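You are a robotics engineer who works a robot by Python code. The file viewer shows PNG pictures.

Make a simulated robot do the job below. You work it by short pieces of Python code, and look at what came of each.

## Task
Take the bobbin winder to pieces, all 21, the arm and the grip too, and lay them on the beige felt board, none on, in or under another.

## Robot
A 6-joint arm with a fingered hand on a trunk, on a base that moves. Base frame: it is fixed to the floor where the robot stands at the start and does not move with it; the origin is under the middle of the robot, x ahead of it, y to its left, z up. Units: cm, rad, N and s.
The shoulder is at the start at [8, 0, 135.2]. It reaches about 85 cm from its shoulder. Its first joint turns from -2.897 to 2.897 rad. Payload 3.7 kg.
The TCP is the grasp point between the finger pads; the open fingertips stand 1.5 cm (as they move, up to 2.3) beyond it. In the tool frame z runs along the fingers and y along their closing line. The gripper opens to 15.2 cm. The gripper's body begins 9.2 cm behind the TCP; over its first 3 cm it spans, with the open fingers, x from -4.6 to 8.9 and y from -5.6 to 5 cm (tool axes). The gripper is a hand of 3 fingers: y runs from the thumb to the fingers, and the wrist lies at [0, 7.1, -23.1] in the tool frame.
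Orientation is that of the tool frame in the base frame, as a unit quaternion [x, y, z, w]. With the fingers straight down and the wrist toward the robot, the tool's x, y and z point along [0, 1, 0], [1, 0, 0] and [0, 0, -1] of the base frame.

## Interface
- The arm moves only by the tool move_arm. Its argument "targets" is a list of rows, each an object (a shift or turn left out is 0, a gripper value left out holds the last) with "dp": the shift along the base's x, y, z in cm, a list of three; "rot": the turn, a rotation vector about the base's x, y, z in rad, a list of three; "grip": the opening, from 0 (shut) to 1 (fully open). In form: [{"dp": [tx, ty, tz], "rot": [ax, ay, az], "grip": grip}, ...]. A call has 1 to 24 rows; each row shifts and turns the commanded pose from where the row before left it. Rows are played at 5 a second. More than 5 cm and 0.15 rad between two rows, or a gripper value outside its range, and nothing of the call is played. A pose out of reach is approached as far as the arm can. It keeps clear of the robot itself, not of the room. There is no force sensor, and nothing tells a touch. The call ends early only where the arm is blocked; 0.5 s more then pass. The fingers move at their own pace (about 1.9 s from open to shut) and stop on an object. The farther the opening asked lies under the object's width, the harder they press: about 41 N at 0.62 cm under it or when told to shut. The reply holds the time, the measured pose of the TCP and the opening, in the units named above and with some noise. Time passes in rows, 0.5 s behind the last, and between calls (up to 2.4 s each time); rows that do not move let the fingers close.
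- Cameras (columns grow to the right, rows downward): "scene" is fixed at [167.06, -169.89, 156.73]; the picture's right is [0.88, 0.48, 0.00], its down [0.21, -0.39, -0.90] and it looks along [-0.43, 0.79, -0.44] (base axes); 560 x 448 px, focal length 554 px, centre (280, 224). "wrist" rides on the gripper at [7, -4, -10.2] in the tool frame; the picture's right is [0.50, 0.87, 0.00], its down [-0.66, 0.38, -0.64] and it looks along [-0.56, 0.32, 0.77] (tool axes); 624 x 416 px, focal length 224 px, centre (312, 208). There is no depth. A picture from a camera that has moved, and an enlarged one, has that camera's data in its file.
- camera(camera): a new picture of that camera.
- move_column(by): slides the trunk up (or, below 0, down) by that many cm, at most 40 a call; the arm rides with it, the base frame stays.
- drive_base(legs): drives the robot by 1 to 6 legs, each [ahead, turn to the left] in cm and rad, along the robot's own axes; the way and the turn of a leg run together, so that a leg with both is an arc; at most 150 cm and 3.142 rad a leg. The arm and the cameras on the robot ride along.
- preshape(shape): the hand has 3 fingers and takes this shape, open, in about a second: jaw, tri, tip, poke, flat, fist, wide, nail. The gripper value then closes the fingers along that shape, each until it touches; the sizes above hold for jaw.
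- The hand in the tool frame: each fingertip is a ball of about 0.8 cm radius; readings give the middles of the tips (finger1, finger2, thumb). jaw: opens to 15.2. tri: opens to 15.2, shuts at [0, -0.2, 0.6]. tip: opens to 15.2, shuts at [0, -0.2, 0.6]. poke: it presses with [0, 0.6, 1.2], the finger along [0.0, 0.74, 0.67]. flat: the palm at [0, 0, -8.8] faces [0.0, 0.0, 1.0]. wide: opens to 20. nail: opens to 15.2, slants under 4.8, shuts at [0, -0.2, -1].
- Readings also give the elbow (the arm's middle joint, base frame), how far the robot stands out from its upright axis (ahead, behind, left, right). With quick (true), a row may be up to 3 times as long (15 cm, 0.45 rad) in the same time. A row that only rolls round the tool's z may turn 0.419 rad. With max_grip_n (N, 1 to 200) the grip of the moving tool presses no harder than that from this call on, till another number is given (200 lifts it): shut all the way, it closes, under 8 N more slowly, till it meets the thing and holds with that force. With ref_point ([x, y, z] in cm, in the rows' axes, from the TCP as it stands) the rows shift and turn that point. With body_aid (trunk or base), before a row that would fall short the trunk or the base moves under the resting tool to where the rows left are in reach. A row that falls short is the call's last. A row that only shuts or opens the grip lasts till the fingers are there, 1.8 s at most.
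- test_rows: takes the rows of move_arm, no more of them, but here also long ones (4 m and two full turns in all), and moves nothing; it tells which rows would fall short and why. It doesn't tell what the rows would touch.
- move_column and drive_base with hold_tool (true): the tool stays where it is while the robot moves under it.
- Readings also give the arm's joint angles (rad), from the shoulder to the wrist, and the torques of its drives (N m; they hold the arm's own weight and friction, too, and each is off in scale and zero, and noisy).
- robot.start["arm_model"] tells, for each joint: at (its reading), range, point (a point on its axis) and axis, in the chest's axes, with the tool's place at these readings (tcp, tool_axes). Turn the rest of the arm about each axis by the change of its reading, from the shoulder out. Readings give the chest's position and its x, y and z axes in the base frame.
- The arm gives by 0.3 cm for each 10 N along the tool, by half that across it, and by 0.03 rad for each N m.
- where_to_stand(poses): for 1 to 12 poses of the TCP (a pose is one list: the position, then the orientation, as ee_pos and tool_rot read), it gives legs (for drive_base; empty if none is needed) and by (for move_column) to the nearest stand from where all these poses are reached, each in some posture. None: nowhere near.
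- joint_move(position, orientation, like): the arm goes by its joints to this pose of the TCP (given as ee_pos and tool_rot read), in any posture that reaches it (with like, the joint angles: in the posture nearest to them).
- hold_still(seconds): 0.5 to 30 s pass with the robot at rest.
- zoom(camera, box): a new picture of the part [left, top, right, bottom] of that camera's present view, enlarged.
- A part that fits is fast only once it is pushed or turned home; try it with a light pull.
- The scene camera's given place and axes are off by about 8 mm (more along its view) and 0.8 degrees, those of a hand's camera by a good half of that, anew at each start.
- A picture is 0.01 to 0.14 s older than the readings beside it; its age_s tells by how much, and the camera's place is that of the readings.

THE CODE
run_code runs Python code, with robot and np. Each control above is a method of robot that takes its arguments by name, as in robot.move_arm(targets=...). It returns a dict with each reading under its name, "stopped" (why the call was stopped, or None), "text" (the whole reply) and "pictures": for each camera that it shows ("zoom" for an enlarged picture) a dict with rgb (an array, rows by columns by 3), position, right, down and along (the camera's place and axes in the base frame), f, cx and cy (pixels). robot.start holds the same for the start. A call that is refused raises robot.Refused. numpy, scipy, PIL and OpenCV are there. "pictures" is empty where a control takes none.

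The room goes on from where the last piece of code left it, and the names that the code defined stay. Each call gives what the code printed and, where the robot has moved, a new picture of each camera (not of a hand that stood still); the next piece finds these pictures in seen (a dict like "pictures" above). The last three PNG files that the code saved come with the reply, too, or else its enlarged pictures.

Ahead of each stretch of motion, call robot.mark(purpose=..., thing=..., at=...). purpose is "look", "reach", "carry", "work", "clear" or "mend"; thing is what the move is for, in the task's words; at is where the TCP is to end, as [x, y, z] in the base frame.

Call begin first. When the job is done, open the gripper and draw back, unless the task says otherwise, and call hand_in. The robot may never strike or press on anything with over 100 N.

Request:
begin()

```text
The code runs in /workdir/runs/start0.
t: 0.0
ee_pos: [47.88, -36.12, 98.8]
tool_rot: [0.708, 0.707, 0.0, 0.0]
width: 15.21
shape: jaw
fingertips: [[7.27, 4.16, 0.58], [-7.17, 4.23, 0.63], [0.02, -8.39, 0.58]]
joint angles: [0.654, 1.258, 0.0, 0.206, -0.447, -2.011, -0.733]
joint torques: [0.5, 18.03, 0.46, 4.69, -0.18, -0.28, 0.04]
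elbow: [34.61, -20.41, 127.92]
trunk travel left (down, up): [-71.3, 12.7]
robot x, y, heading: [-0.06, 0.2, -0.001]
stands out: [61.2, 26.8, 30.4, 44.6]
chest position: [0.08, -0.03, 135.24]
chest axes: [[1.0, 0.0, 0.0], [0.0, 1.0, 0.0001], [0.0, -0.0001, 1.0]]
at 0 s; pictures: scene, wrist
```

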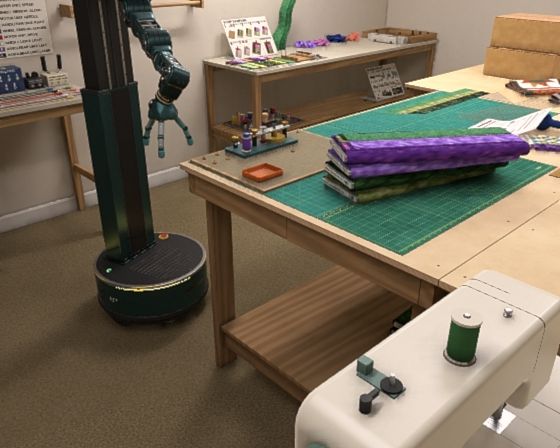

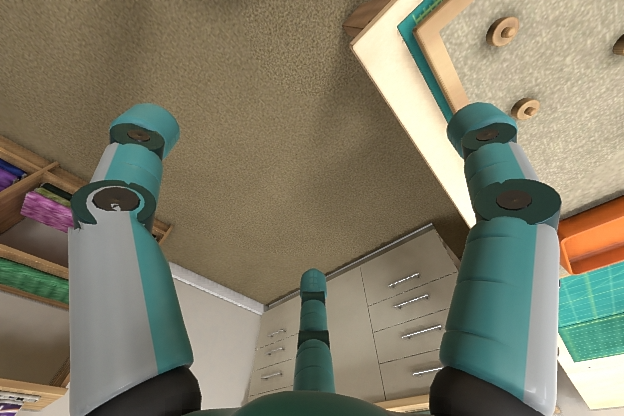

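```python
import numpy as np, pprint
from PIL import Image
print(robot.start.keys())
for k,v in robot.start.items():
    if k not in('pictures','text'): print(k, v)
for k,v in robot.start['pictures'].items():
    print(k,{a:b for a,b in v.items() if a!='rgb'})
r=robot.zoom(camera='scene',box=[180,90,340,218])
z=r['pictures']['zoom']; print({a:b for a,b in z.items() if a!='rgb'}, z['rgb'].shape)
Image.fromarray(z['rgb']).save('z1.png')
r=robot.zoom(camera='scene',box=[215,95,308,169])
z=r['pictures']['zoom']; print({a:b for a,b in z.items() if a!='rgb'}, z['rgb'].shape)
Image.fromarray(z['rgb']).save('z2.png')
```

```text
dict_keys(['stopped', 'text', 't', 'ee_pos', 'tool_rot', 'width', 'shape', 'fingertips', 'joint angles', 'joint torques', 'elbow', 'trunk travel left (down, up)', 'robot x, y, heading', 'stands out', 'chest position', 'chest axes', 'pictures', 'arm_model'])
stopped None
t 0.0
ee_pos [47.88, -36.12, 98.8]
tool_rot [0.708, 0.707, 0.0, 0.0]
width 15.21
shape jaw
fingertips [[7.27, 4.16, 0.58], [-7.17, 4.23, 0.63], [0.02, -8.39, 0.58]]
joint angles [0.654, 1.258, 0.0, 0.206, -0.447, -2.011, -0.733]
joint torques [0.5, 18.03, 0.46, 4.69, -0.18, -0.28, 0.04]
elbow [34.61, -20.41, 127.92]
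trunk travel left (down, up) [-71.3, 12.7]
robot x, y, heading [-0.06, 0.2, -0.001]
stands out [61.2, 26.8, 30.4, 44.6]
chest position [0.08, -0.03, 135.24]
chest axes [[1.0, 0.0, 0.0], [0.0, 1.0, 0.0001], [0.0, -0.0001, 1.0]]
arm_model {'at': [0.65502, 1.25838, 0.0, 0.20577, -0.4475, -2.0101, -0.73321], 'range': [[-2.86234, 2.86234], [-1.15192, 2.16421], [0.0, 0.0], [0.03491, 2.56563], [-2.86234, 2.86234], [-2.00713, 0.95993], [-3.00197, 3.00197]], 'point': [[7.99, 0.02, 9.83], [8.0, 0.02, 0.01], [15.72, -5.92, -3.14], [34.61, -20.42, -7.14], [40.91, -25.27, -11.52], [54.95, -36.05, -13.41], [50.45, -36.05, -18.77]], 'axis': [[0.0, -0.0001, -1.0], [-0.6092, -0.793, 0.0001], [0.0, 0.0, 0.0], [-0.6092, -0.793, 0.0001], [0.7885, -0.6058, -0.1063], [-0.5127, -0.7429, 0.4303], [-0.6427, -0.0002, -0.7661]], 'slides': [False, False, False, False, False, False, False], 'tcp': [47.88, -36.06, -36.47], 'tool_axes': [[0.0, 1.0, -0.0002], [1.0, 0.0, 0.0001], [0.0001, -0.0002, -1.0]]}
scene {'position': array([ 167.06, -169.89,  156.73]), 'right': array([0.8752, 0.4838, 0.    ]), 'down': array([ 0.2131, -0.3855, -0.8978]), 'along': array([-0.4343,  0.7857, -0.4405]), 'f': 553.7, 'cx': 280.0, 'cy': 224.0, 'age_s': 0.102}
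wrist {'position': array([ 43.84, -29.29, 109.03]), 'right': array([0.8661, 0.4999, 0.0019]), 'down': array([ 0.3818, -0.6639,  0.643 ]), 'along': array([ 0.3227, -0.5562, -0.7658]), 'f': 223.5, 'cx': 312.0, 'cy': 208.0, 'age_s': 0.05}
{'position': array([ 167.06, -169.89,  156.73]), 'right': array([0.8752, 0.4838, 0.    ]), 'down': array([ 0.2131, -0.3855, -0.8978]), 'along': array([-0.4343,  0.7857, -0.4405]), 'f': 1938.1, 'cx': 350.0, 'cy': 469.0, 'age_s': 0.102} (448, 560, 3)
{'position': array([ 167.06, -169.89,  156.73]), 'right': array([0.8752, 0.4838, 0.    ]), 'down': array([ 0.2131, -0.3855, -0.8978]), 'along': array([-0.4343,  0.7857, -0.4405]), 'f': 3334.3, 'cx': 391.4, 'cy': 778.0, 'age_s': 0.102} (448, 560, 3)
at 0 s; pictures: z1.png, z2.png
```

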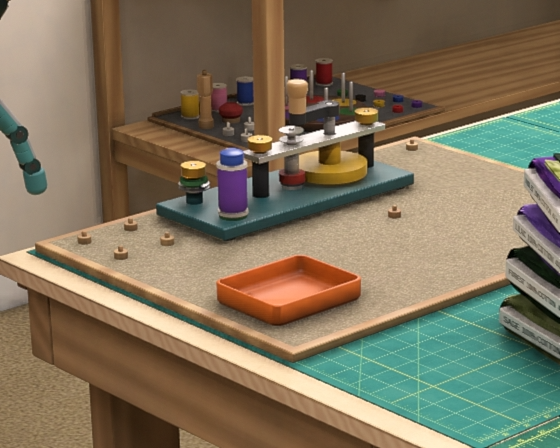

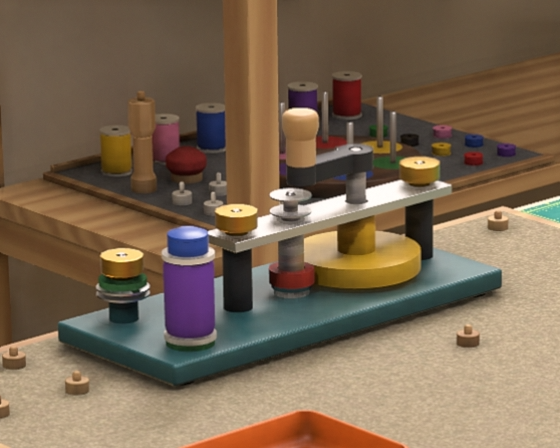

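```python
def zm(box,name,cam='scene',scale=2):
    r=robot.zoom(camera=cam,box=box)
    z=r['pictures']['zoom']
    im=Image.fromarray(z['rgb'])
    if scale!=1: im=im.resize((im.width*scale,im.height*scale),Image.LANCZOS)
    im.save(name)
    return z
Z1=zm([222,120,272,160],'z1.png')
Z2=zm([252,105,302,145],'z2.png')
Z3=zm([215,5,295,69],'z3.png')
```

```text
at 0 s; pictures: z1.png, z2.png, z3.png
```

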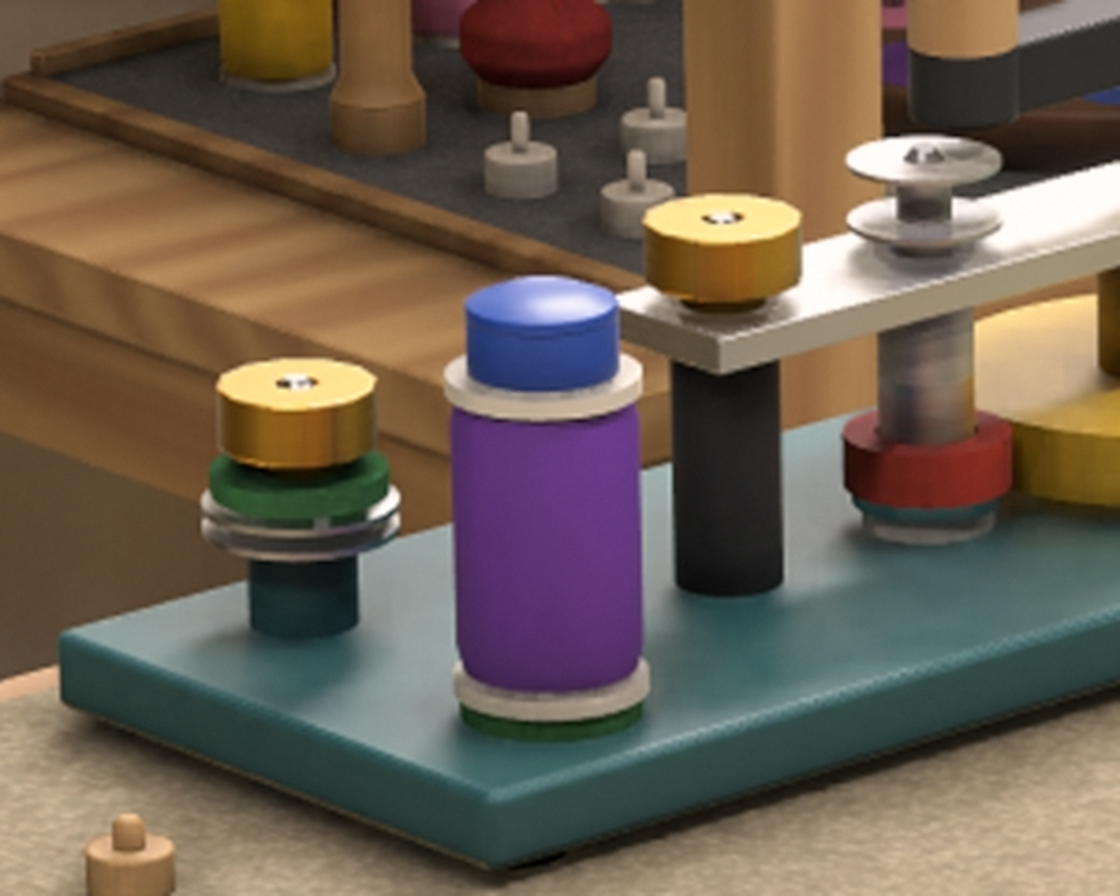

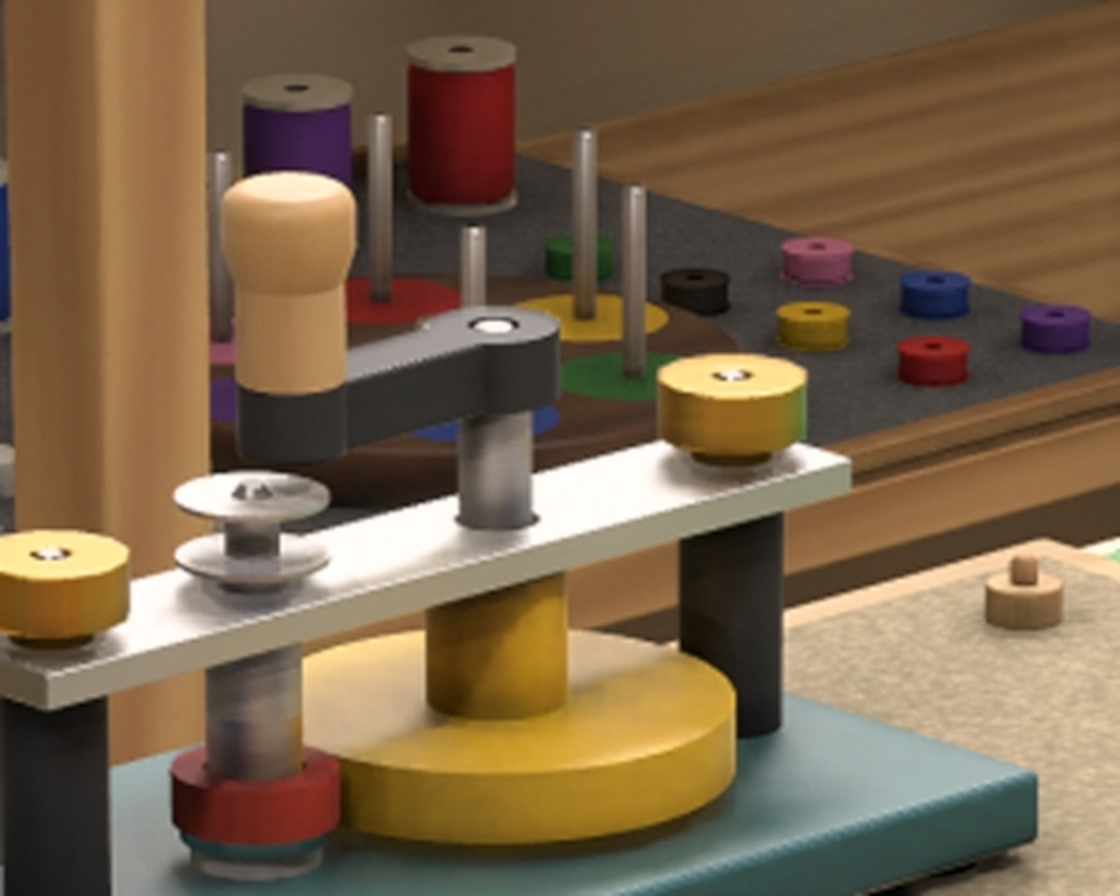

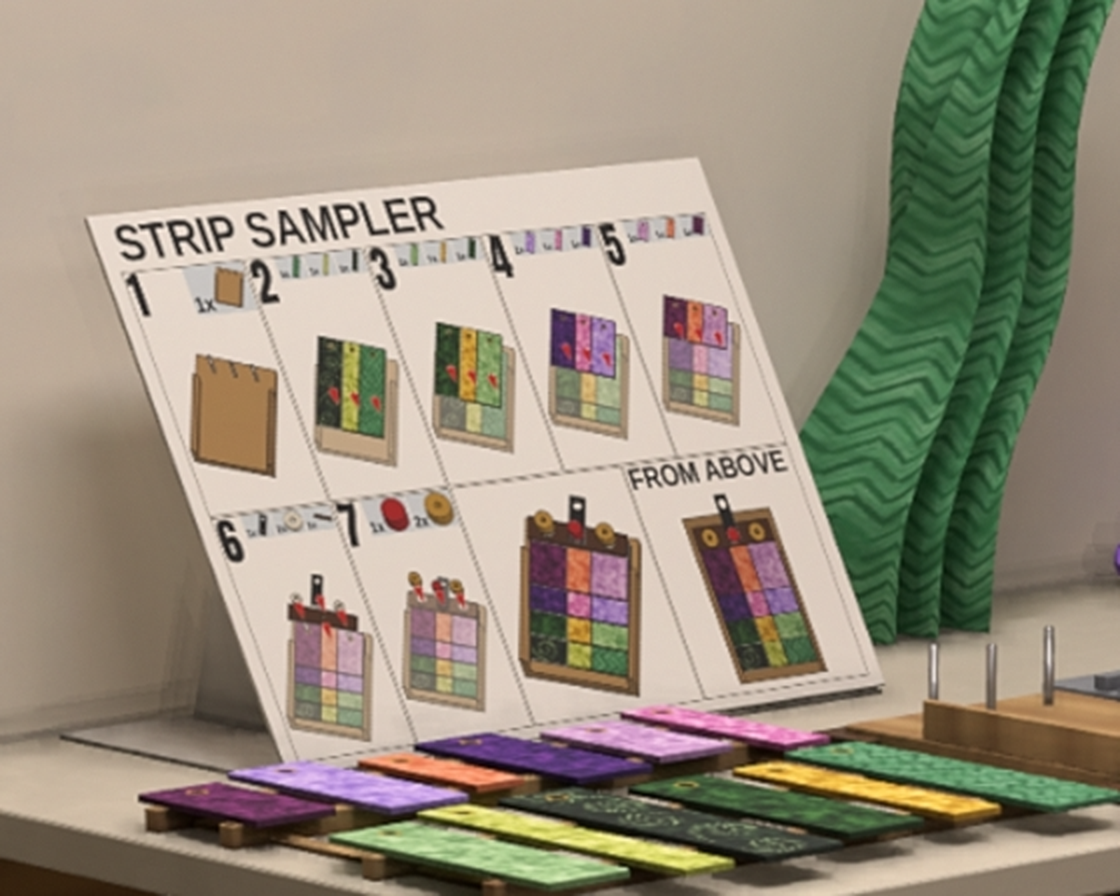

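```python
Z1=zm([360,58,415,102],'z1.png')
Z2=zm([180,125,270,197],'z2.png')
Z3=zm([260,110,370,198],'z3.png')
```

```text
at 0 s; pictures: z1.png, z2.png, z3.png
```

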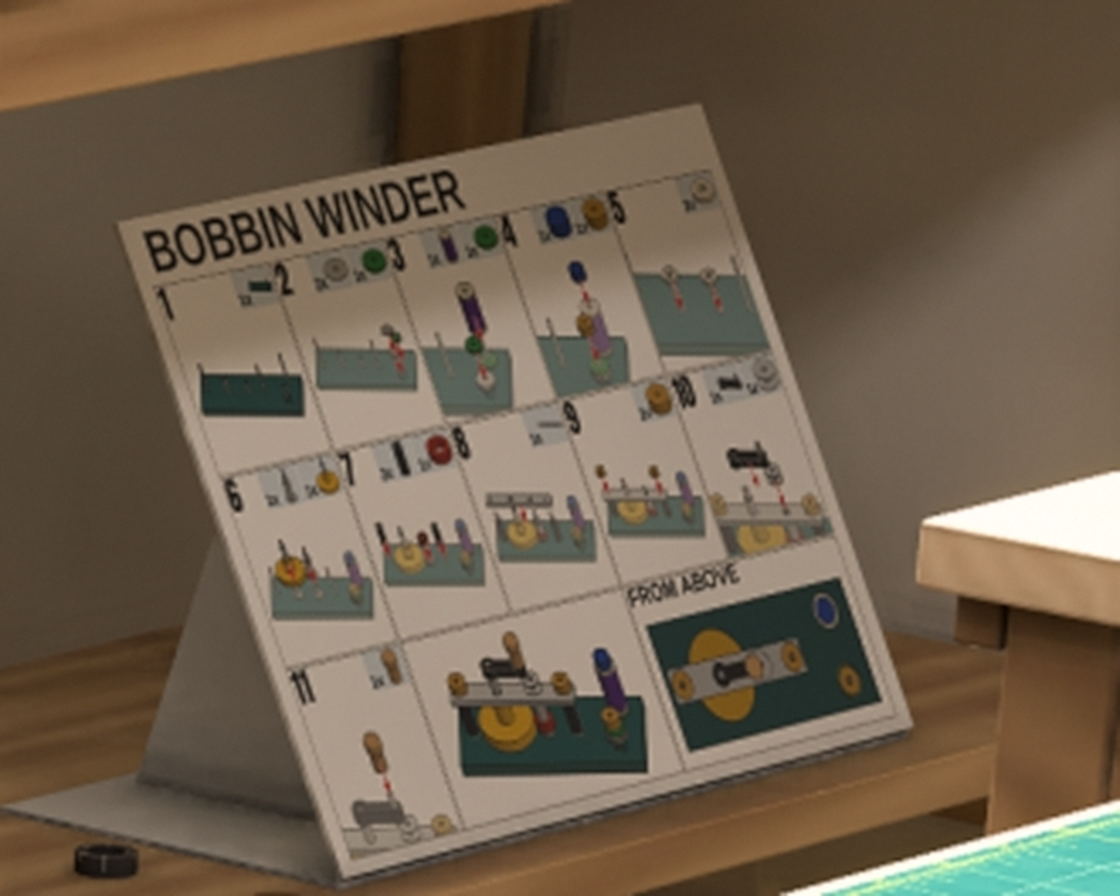

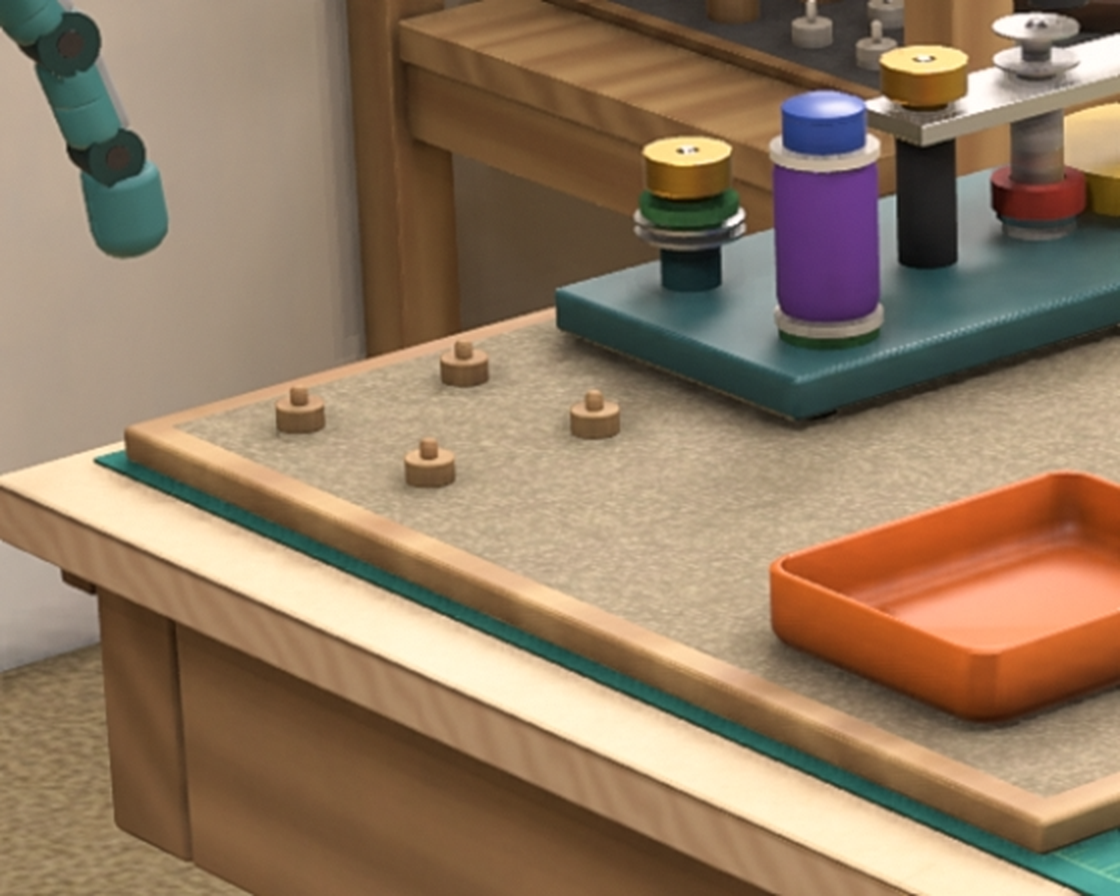

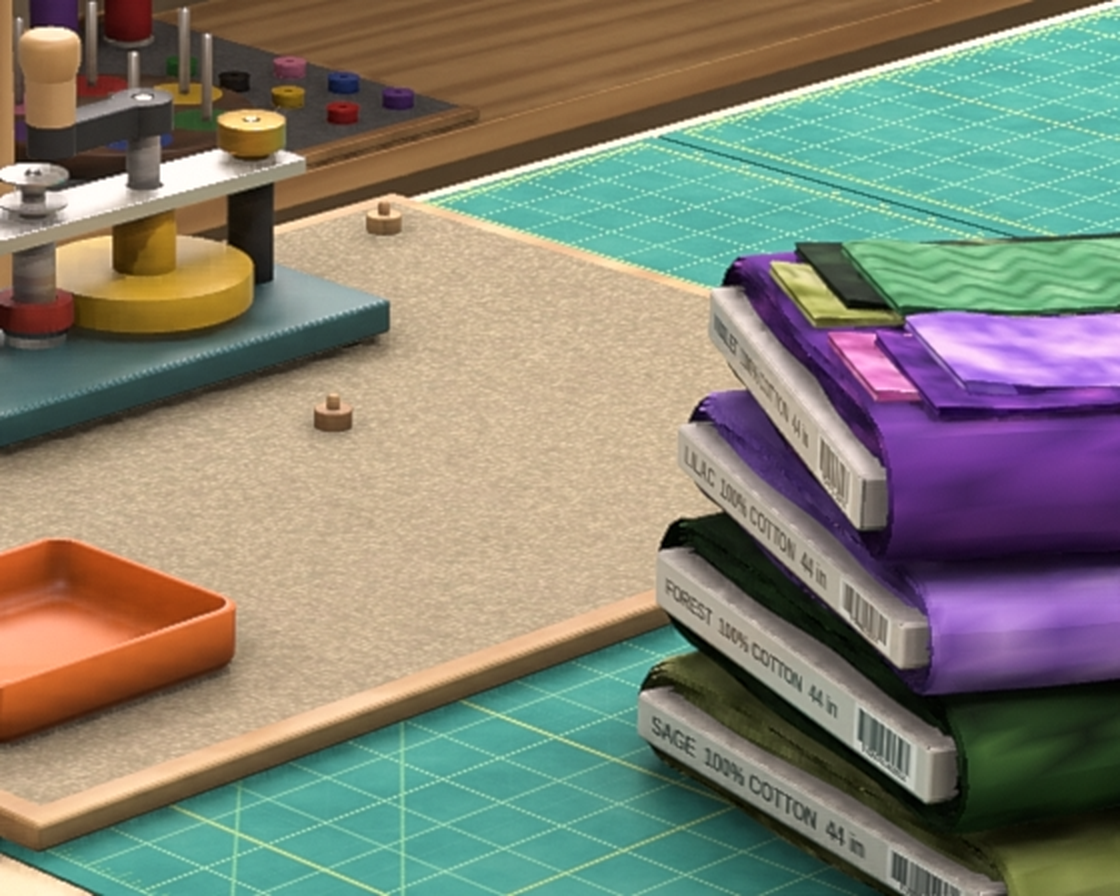

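```python
def zmb(box,name,cam='scene',scale=2,gain=1.0):
    r=robot.zoom(camera=cam,box=box)
    z=r['pictures']['zoom']
    a=np.clip(z['rgb'].astype(float)*gain,0,255).astype(np.uint8)
    im=Image.fromarray(a)
    if scale!=1: im=im.resize((im.width*scale,im.height*scale),Image.LANCZOS)
    im.save(name)
    return z
zmb([366,64,400,81],'z1.png',gain=1.6,scale=3)
zmb([369,74,403,91],'z2.png',gain=1.6,scale=3)
z=zmb([372,84,406,101],'z3.png',gain=1.6,scale=3)
print(z['rgb'].shape,z['f'])
```

```text
(448, 560, 3) 8859.7
at 0 s; pictures: z1.png, z2.png, z3.png
```

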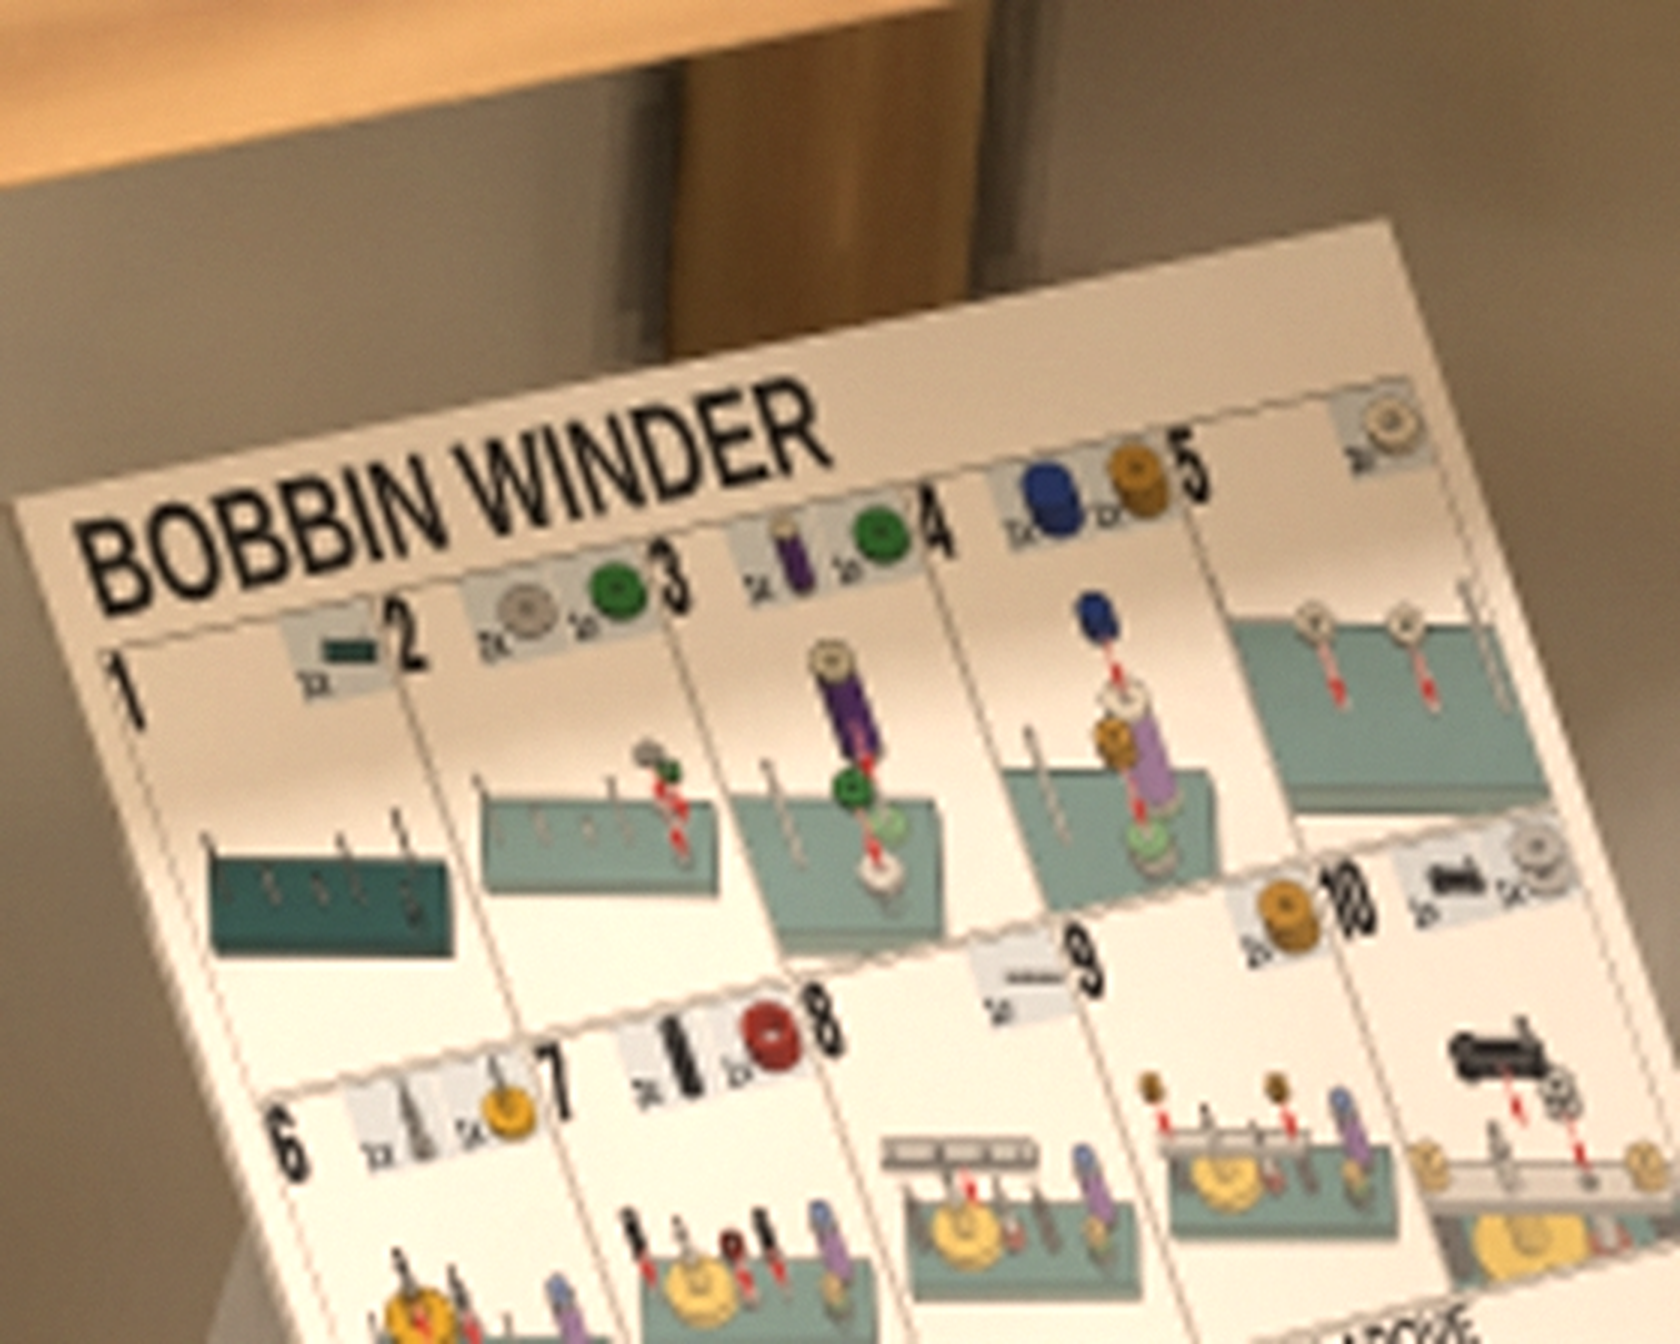

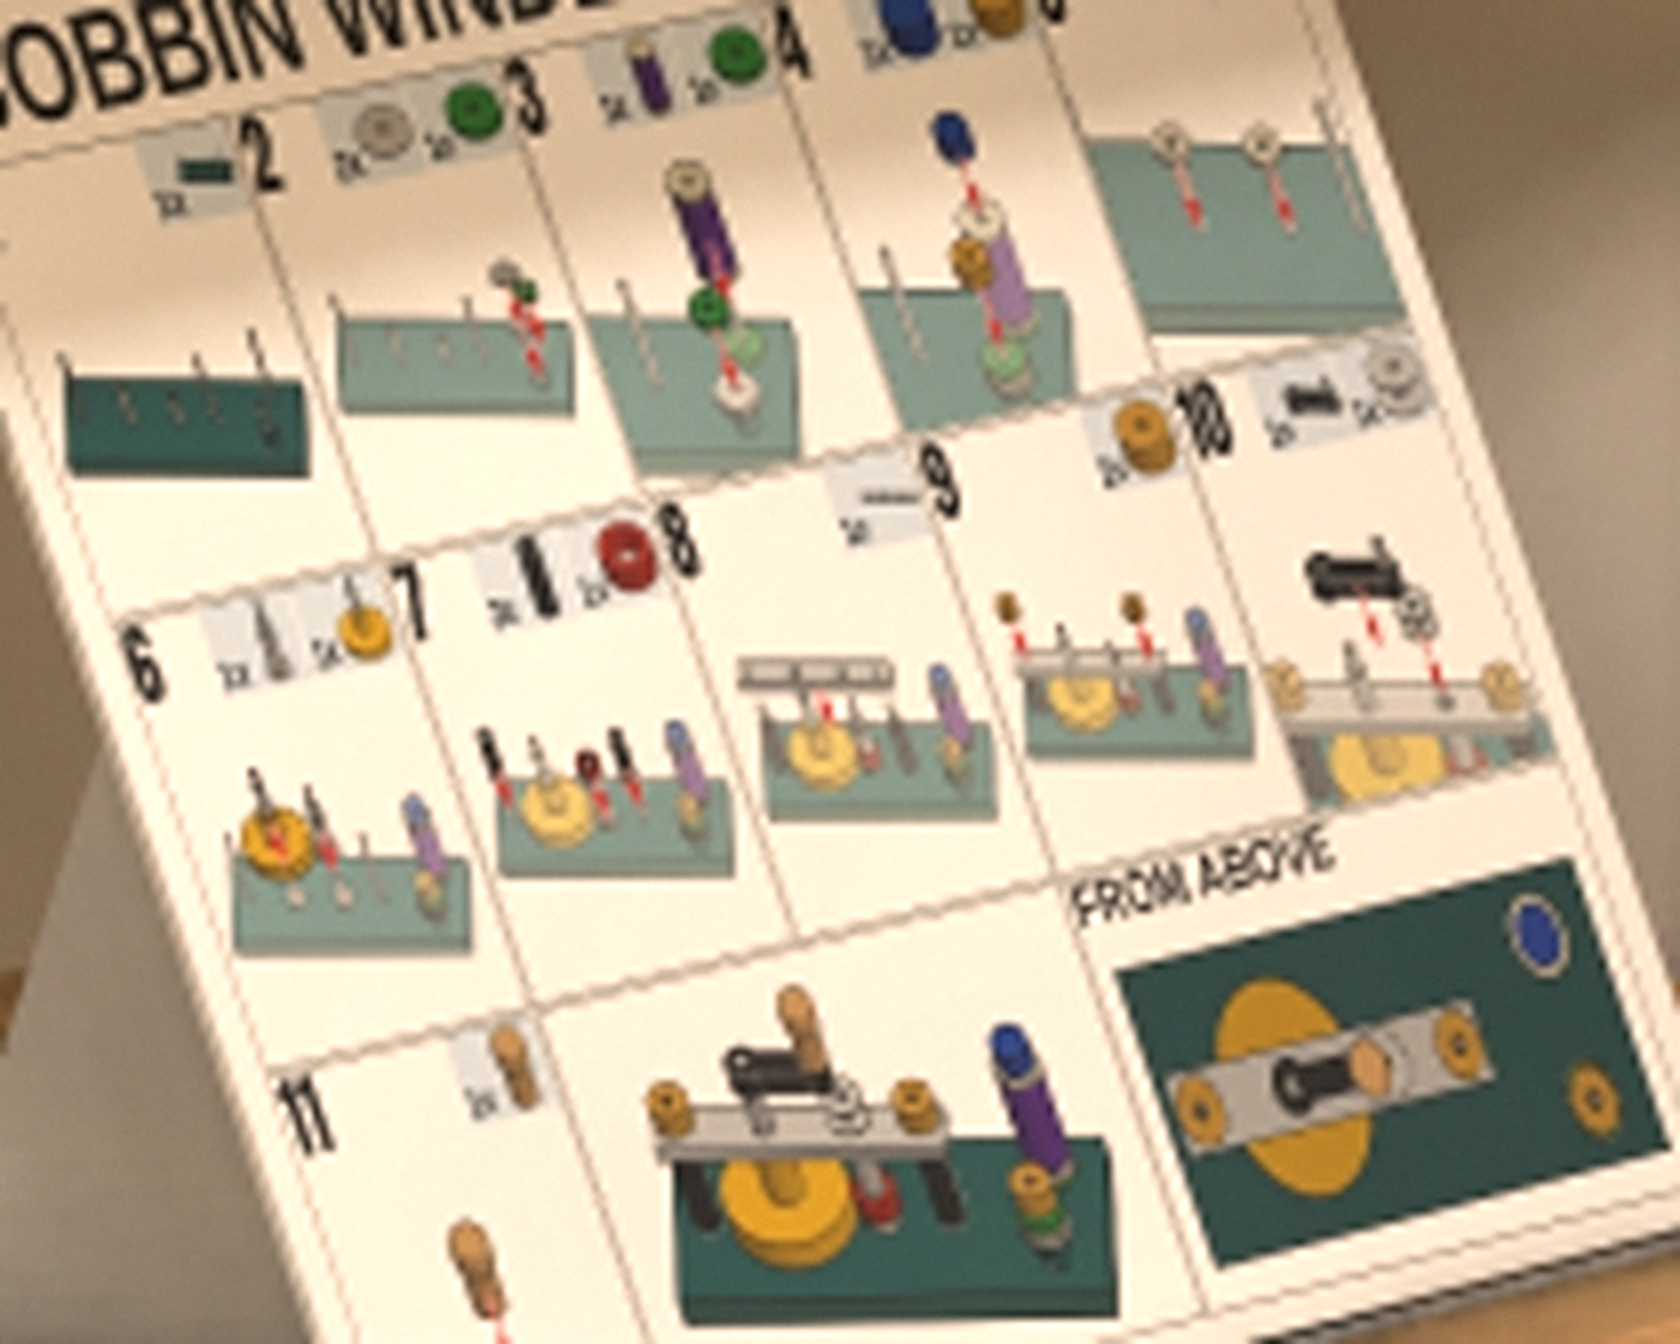

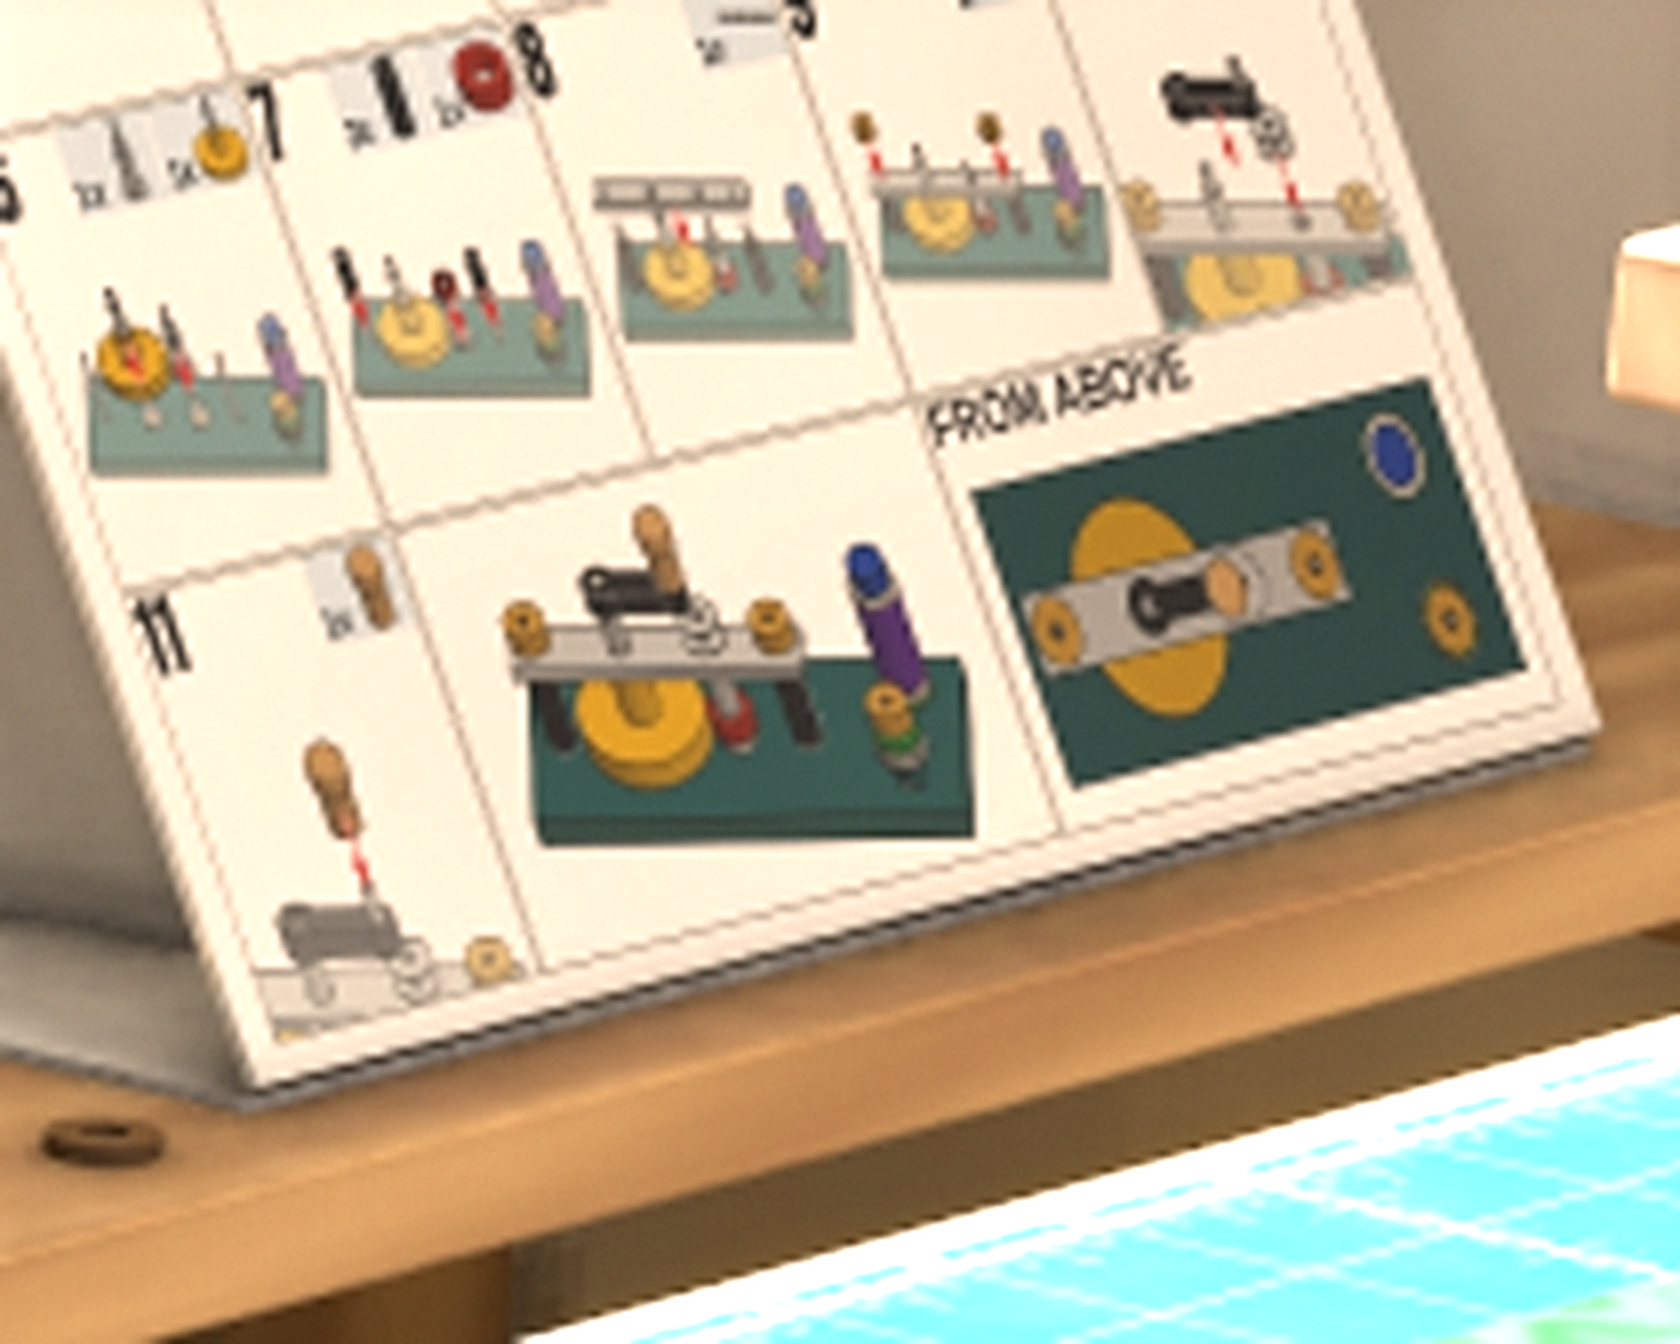

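```python
import cv2, pickle
from scipy.spatial.transform import Rotation as Rot
np.set_printoptions(precision=2,suppress=True,linewidth=160)
def ray(p,u,v):
    d=np.array(p['along'])+np.array(p['right'])*(u-p['cx'])/p['f']+np.array(p['down'])*(v-p['cy'])/p['f']
    return np.array(p['position'],float),d/np.linalg.norm(d)
def onz(p,u,v,z):
    o,d=ray(p,u,v); return o+d*(z-o[2])/d[2]
def proj(p,X):
    X=np.atleast_2d(X)-np.array(p['position'])
    z=X@np.array(p['along'])
    return np.squeeze(np.c_[p['cx']+p['f']*(X@np.array(p['right']))/z,p['cy']+p['f']*(X@np.array(p['down']))/z])
def tri(rays):
    A=np.zeros((3,3));b=np.zeros(3)
    for o,d in rays:
        M=np.eye(3)-np.outer(d,d);A+=M;b+=M@o
    X=np.linalg.solve(A,b)
    return X,[float(np.linalg.norm(np.cross(X-o,d))) for o,d in rays]
W0=robot.start['pictures']['wrist']; S0=robot.start['pictures']['scene']
ZW=zm([400,0,624,150],'z1.png',cam='wrist',scale=2)
print({a:b for a,b in ZW.items() if a!='rgb'},ZW['rgb'].shape)
ZS=zm([180,125,270,197],'z2.png')
```

```text
{'position': array([ 43.84, -29.29, 109.03]), 'right': array([0.87, 0.5 , 0.  ]), 'down': array([ 0.38, -0.66,  0.64]), 'along': array([ 0.32, -0.56, -0.77]), 'f': 619.7, 'cx': -241.3, 'cy': 576.9, 'age_s': 0.05} (416, 624, 3)
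at 0 s; pictures: z1.png, z2.png
```

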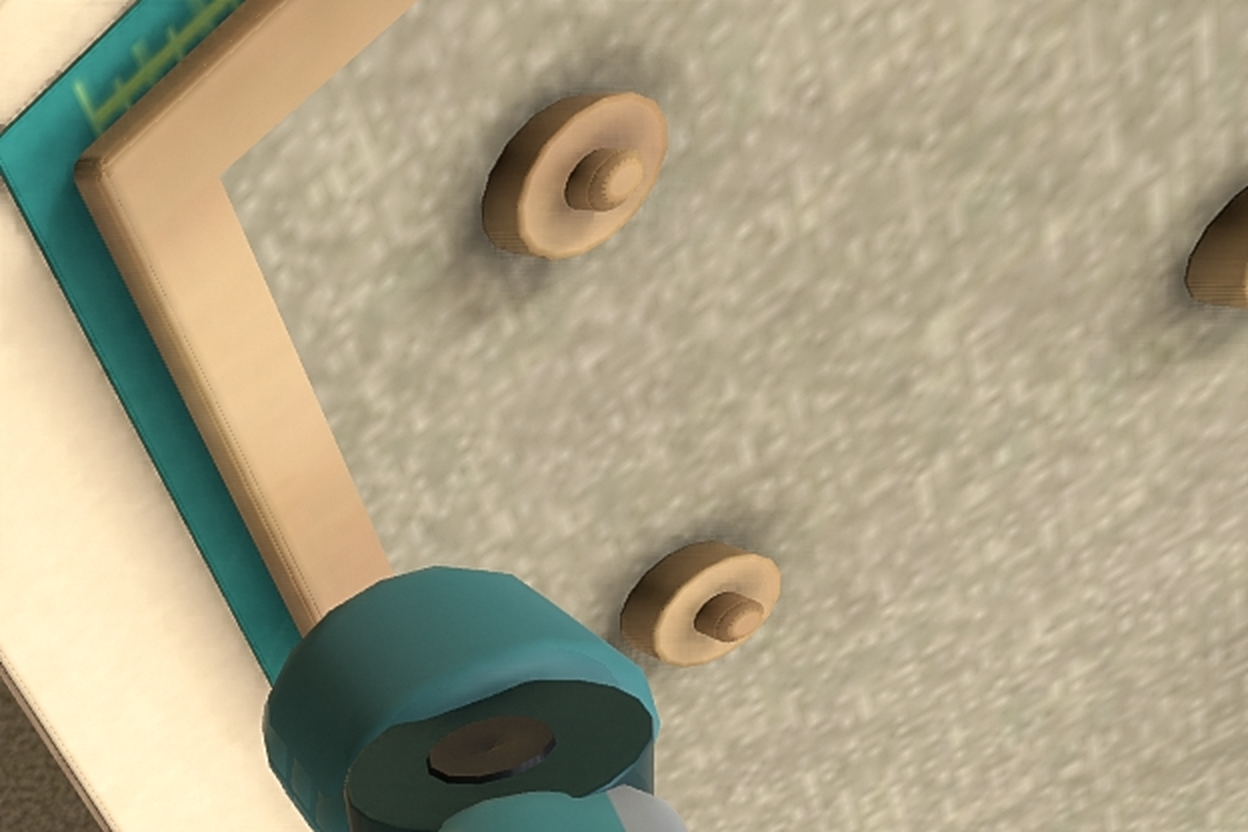

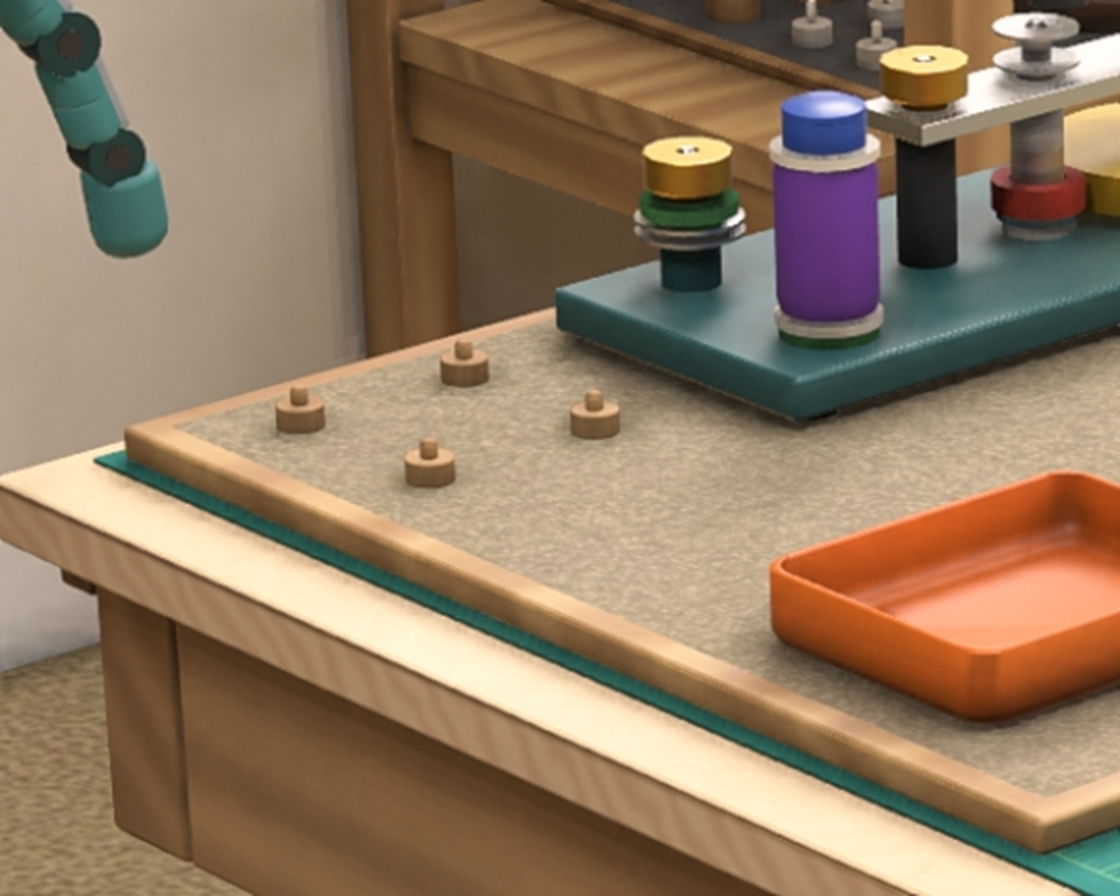

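```python
def r2(p,u,v,s=2): return ray(p,u/s,v/s)
for n,a,b in [('pegA',(622,176),(299,389)),('pegB',(742,622),(429,441)),('inner corner',(222,178),(178,428)),('outer corner',(92,168),(127,428)),('mat corner',(0,133),(94,461))]:
    print(n,tri([r2(ZW,*a),r2(ZS,*b)]))
print(tri([ray(W0,351,43),r2(ZS,-5,480)]))
```

```text
pegA (array([ 54.94, -23.16,  92.62]), [0.9788580475950858, 0.9788580475951013])
pegB (array([ 60.81, -25.09,  92.68]), [0.929113408143604, 0.9291134081436072])
inner corner (array([ 51.78, -25.01,  91.6 ]), [1.1228155224025722, 1.122815522402557])
outer corner (array([ 50.45, -25.68,  91.65]), [1.1467838310760639, 1.1467838310760383])
mat corner (array([ 49.51, -25.93,  90.69]), [1.0277859244946403, 1.0277859244946472])
(array([ 47.56, -28.19,  90.64]), [1.1667090698052769, 1.1667090698052394])
at 0 s; pictures: none, as the robot has not moved
```

```python
def Rq(q): return Rot.from_quat(q).as_matrix()
st=robot.start
R0=Rq(st['tool_rot']); P0=np.array(st['ee_pos'])
tips=np.array(st['fingertips'])@R0.T+P0
print(tips)
ZH=zm([130,90,220,162],'z1.png')
print(proj(ZH,tips)*2)
ZW2=zm([0,0,624,416],'z2.png',cam='wrist')
print(proj(ZW2,tips)*2)
```

```text
[[ 52.05 -28.86  98.22]
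 [ 52.1  -43.3   98.17]
 [ 39.49 -36.09  98.22]]
[[668.8  694.3 ]
 [318.15 852.41]
 [131.34 697.24]]
[[929.66 244.32]
 [627.13 546.23]
 [322.53 244.08]]
at 0 s; pictures: z1.png, z2.png
```

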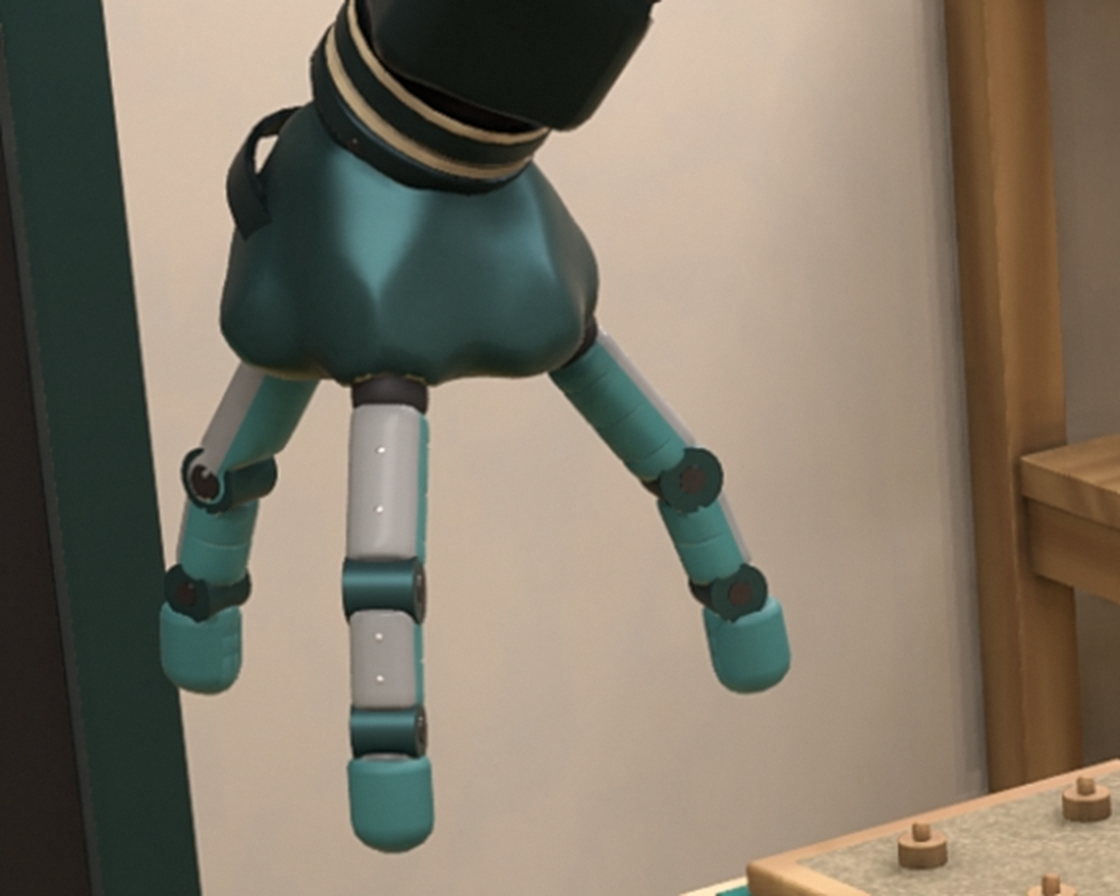

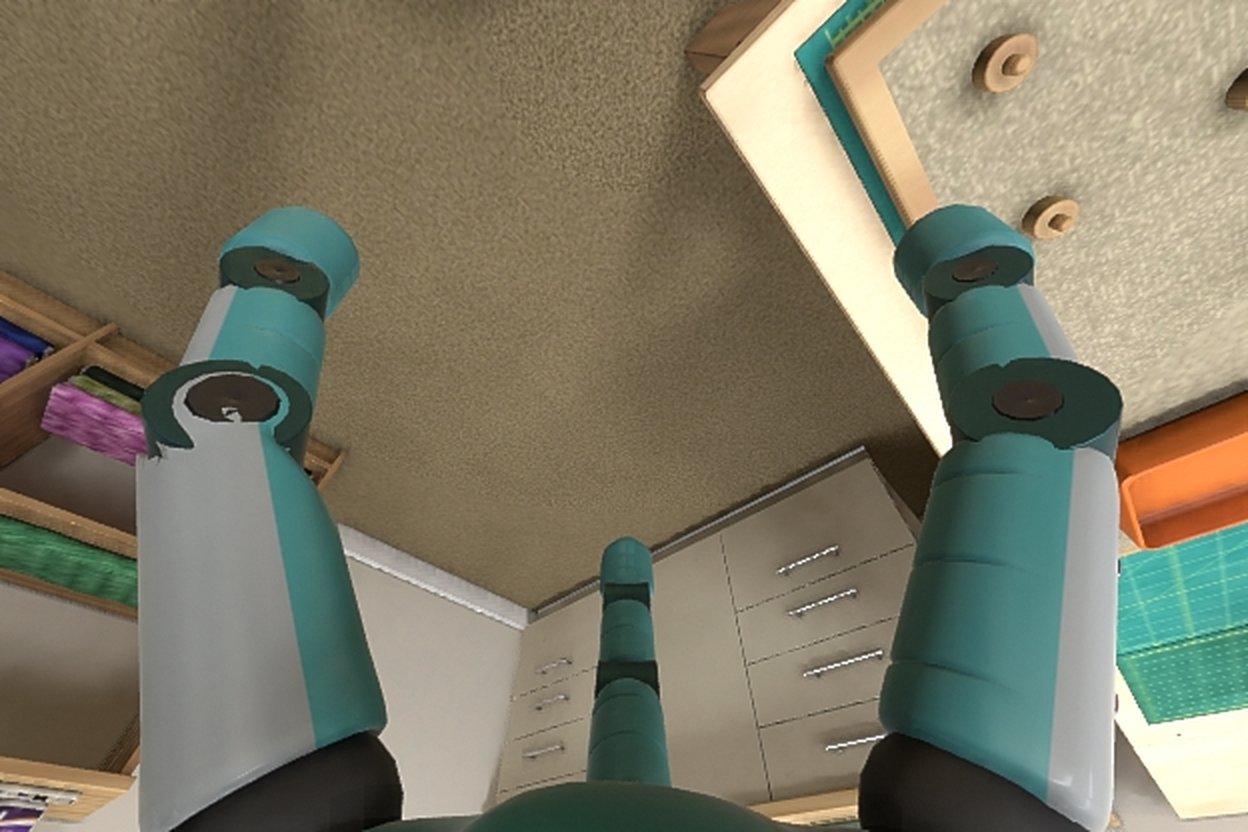

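```python
from scipy.optimize import least_squares
def corr(p,c):
    # c: 3 shift (camera axes), 3 rotvec (camera axes)
    M=np.c_[p['right'],p['down'],p['along']]
    M2=M@Rot.from_rotvec(c[3:6]).as_matrix()
    q=dict(p); q['position']=np.array(p['position'])+M@c[:3]
    q['right'],q['down'],q['along']=M2.T
    return q
pairs=[((622,176),(299,389)),((742,622),(429,441)),((222,178),(178,428)),((92,168),(127,428)),((0,133),(94,461))]
def res(x):
    cs,cw=x[:6],x[6:12]
    r=list(cs[:3]/np.array([.6,.6,1.0]))+list(cs[3:]/0.01)+list(cw[:3]/0.3)+list(cw[3:]/0.006)
    r+=list(((proj(corr(ZH,cs),tips)*2-np.array([[750,664],[392,821],[205,664]]))/5).ravel())
    for a,b in pairs:
        X,e=tri([r2(corr(ZW,cw),*a),r2(corr(ZS,cs),*b)]); r.append(e[0]/0.06)
    return np.array(r)
s=least_squares(res,np.zeros(12)+1e-4); CS=s.x[:6];CW=s.x[6:]
print(CS*[1,1,1,57,57,57],CW*[1,1,1,57,57,57],s.fun)
for a,b in pairs: print(tri([r2(corr(ZW,CW),*a),r2(corr(ZS,CS),*b)]))
ZA=zm([180,90,340,218],'z1.png')
```

```text
[-0.17  0.03  0.37 -0.16 -0.53 -0.39] [ 0.01 -0.05  0.11  0.   -0.07 -0.01] [-0.29  0.06  0.37 -0.29 -0.93 -0.68  0.04 -0.18  0.37  0.01 -0.21 -0.03 -1.04  0.13  0.36 -0.05  0.62  0.12  0.63  0.32  0.84  1.05  1.02]
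(array([ 54.01, -24.05,  92.57]), [0.03809530249941819, 0.03809530249942906])
(array([ 59.72, -25.86,  92.61]), [0.019356666920484007, 0.01935666692047333])
(array([ 50.98, -25.83,  91.39]), [0.050510193152772366, 0.050510193152794695])
(array([ 49.68, -26.48,  91.35]), [0.06270558220482884, 0.06270558220480306])
(array([ 48.76, -26.71,  90.34]), [0.06091019684329414, 0.06091019684328619])
at 0 s; pictures: z1.png
```

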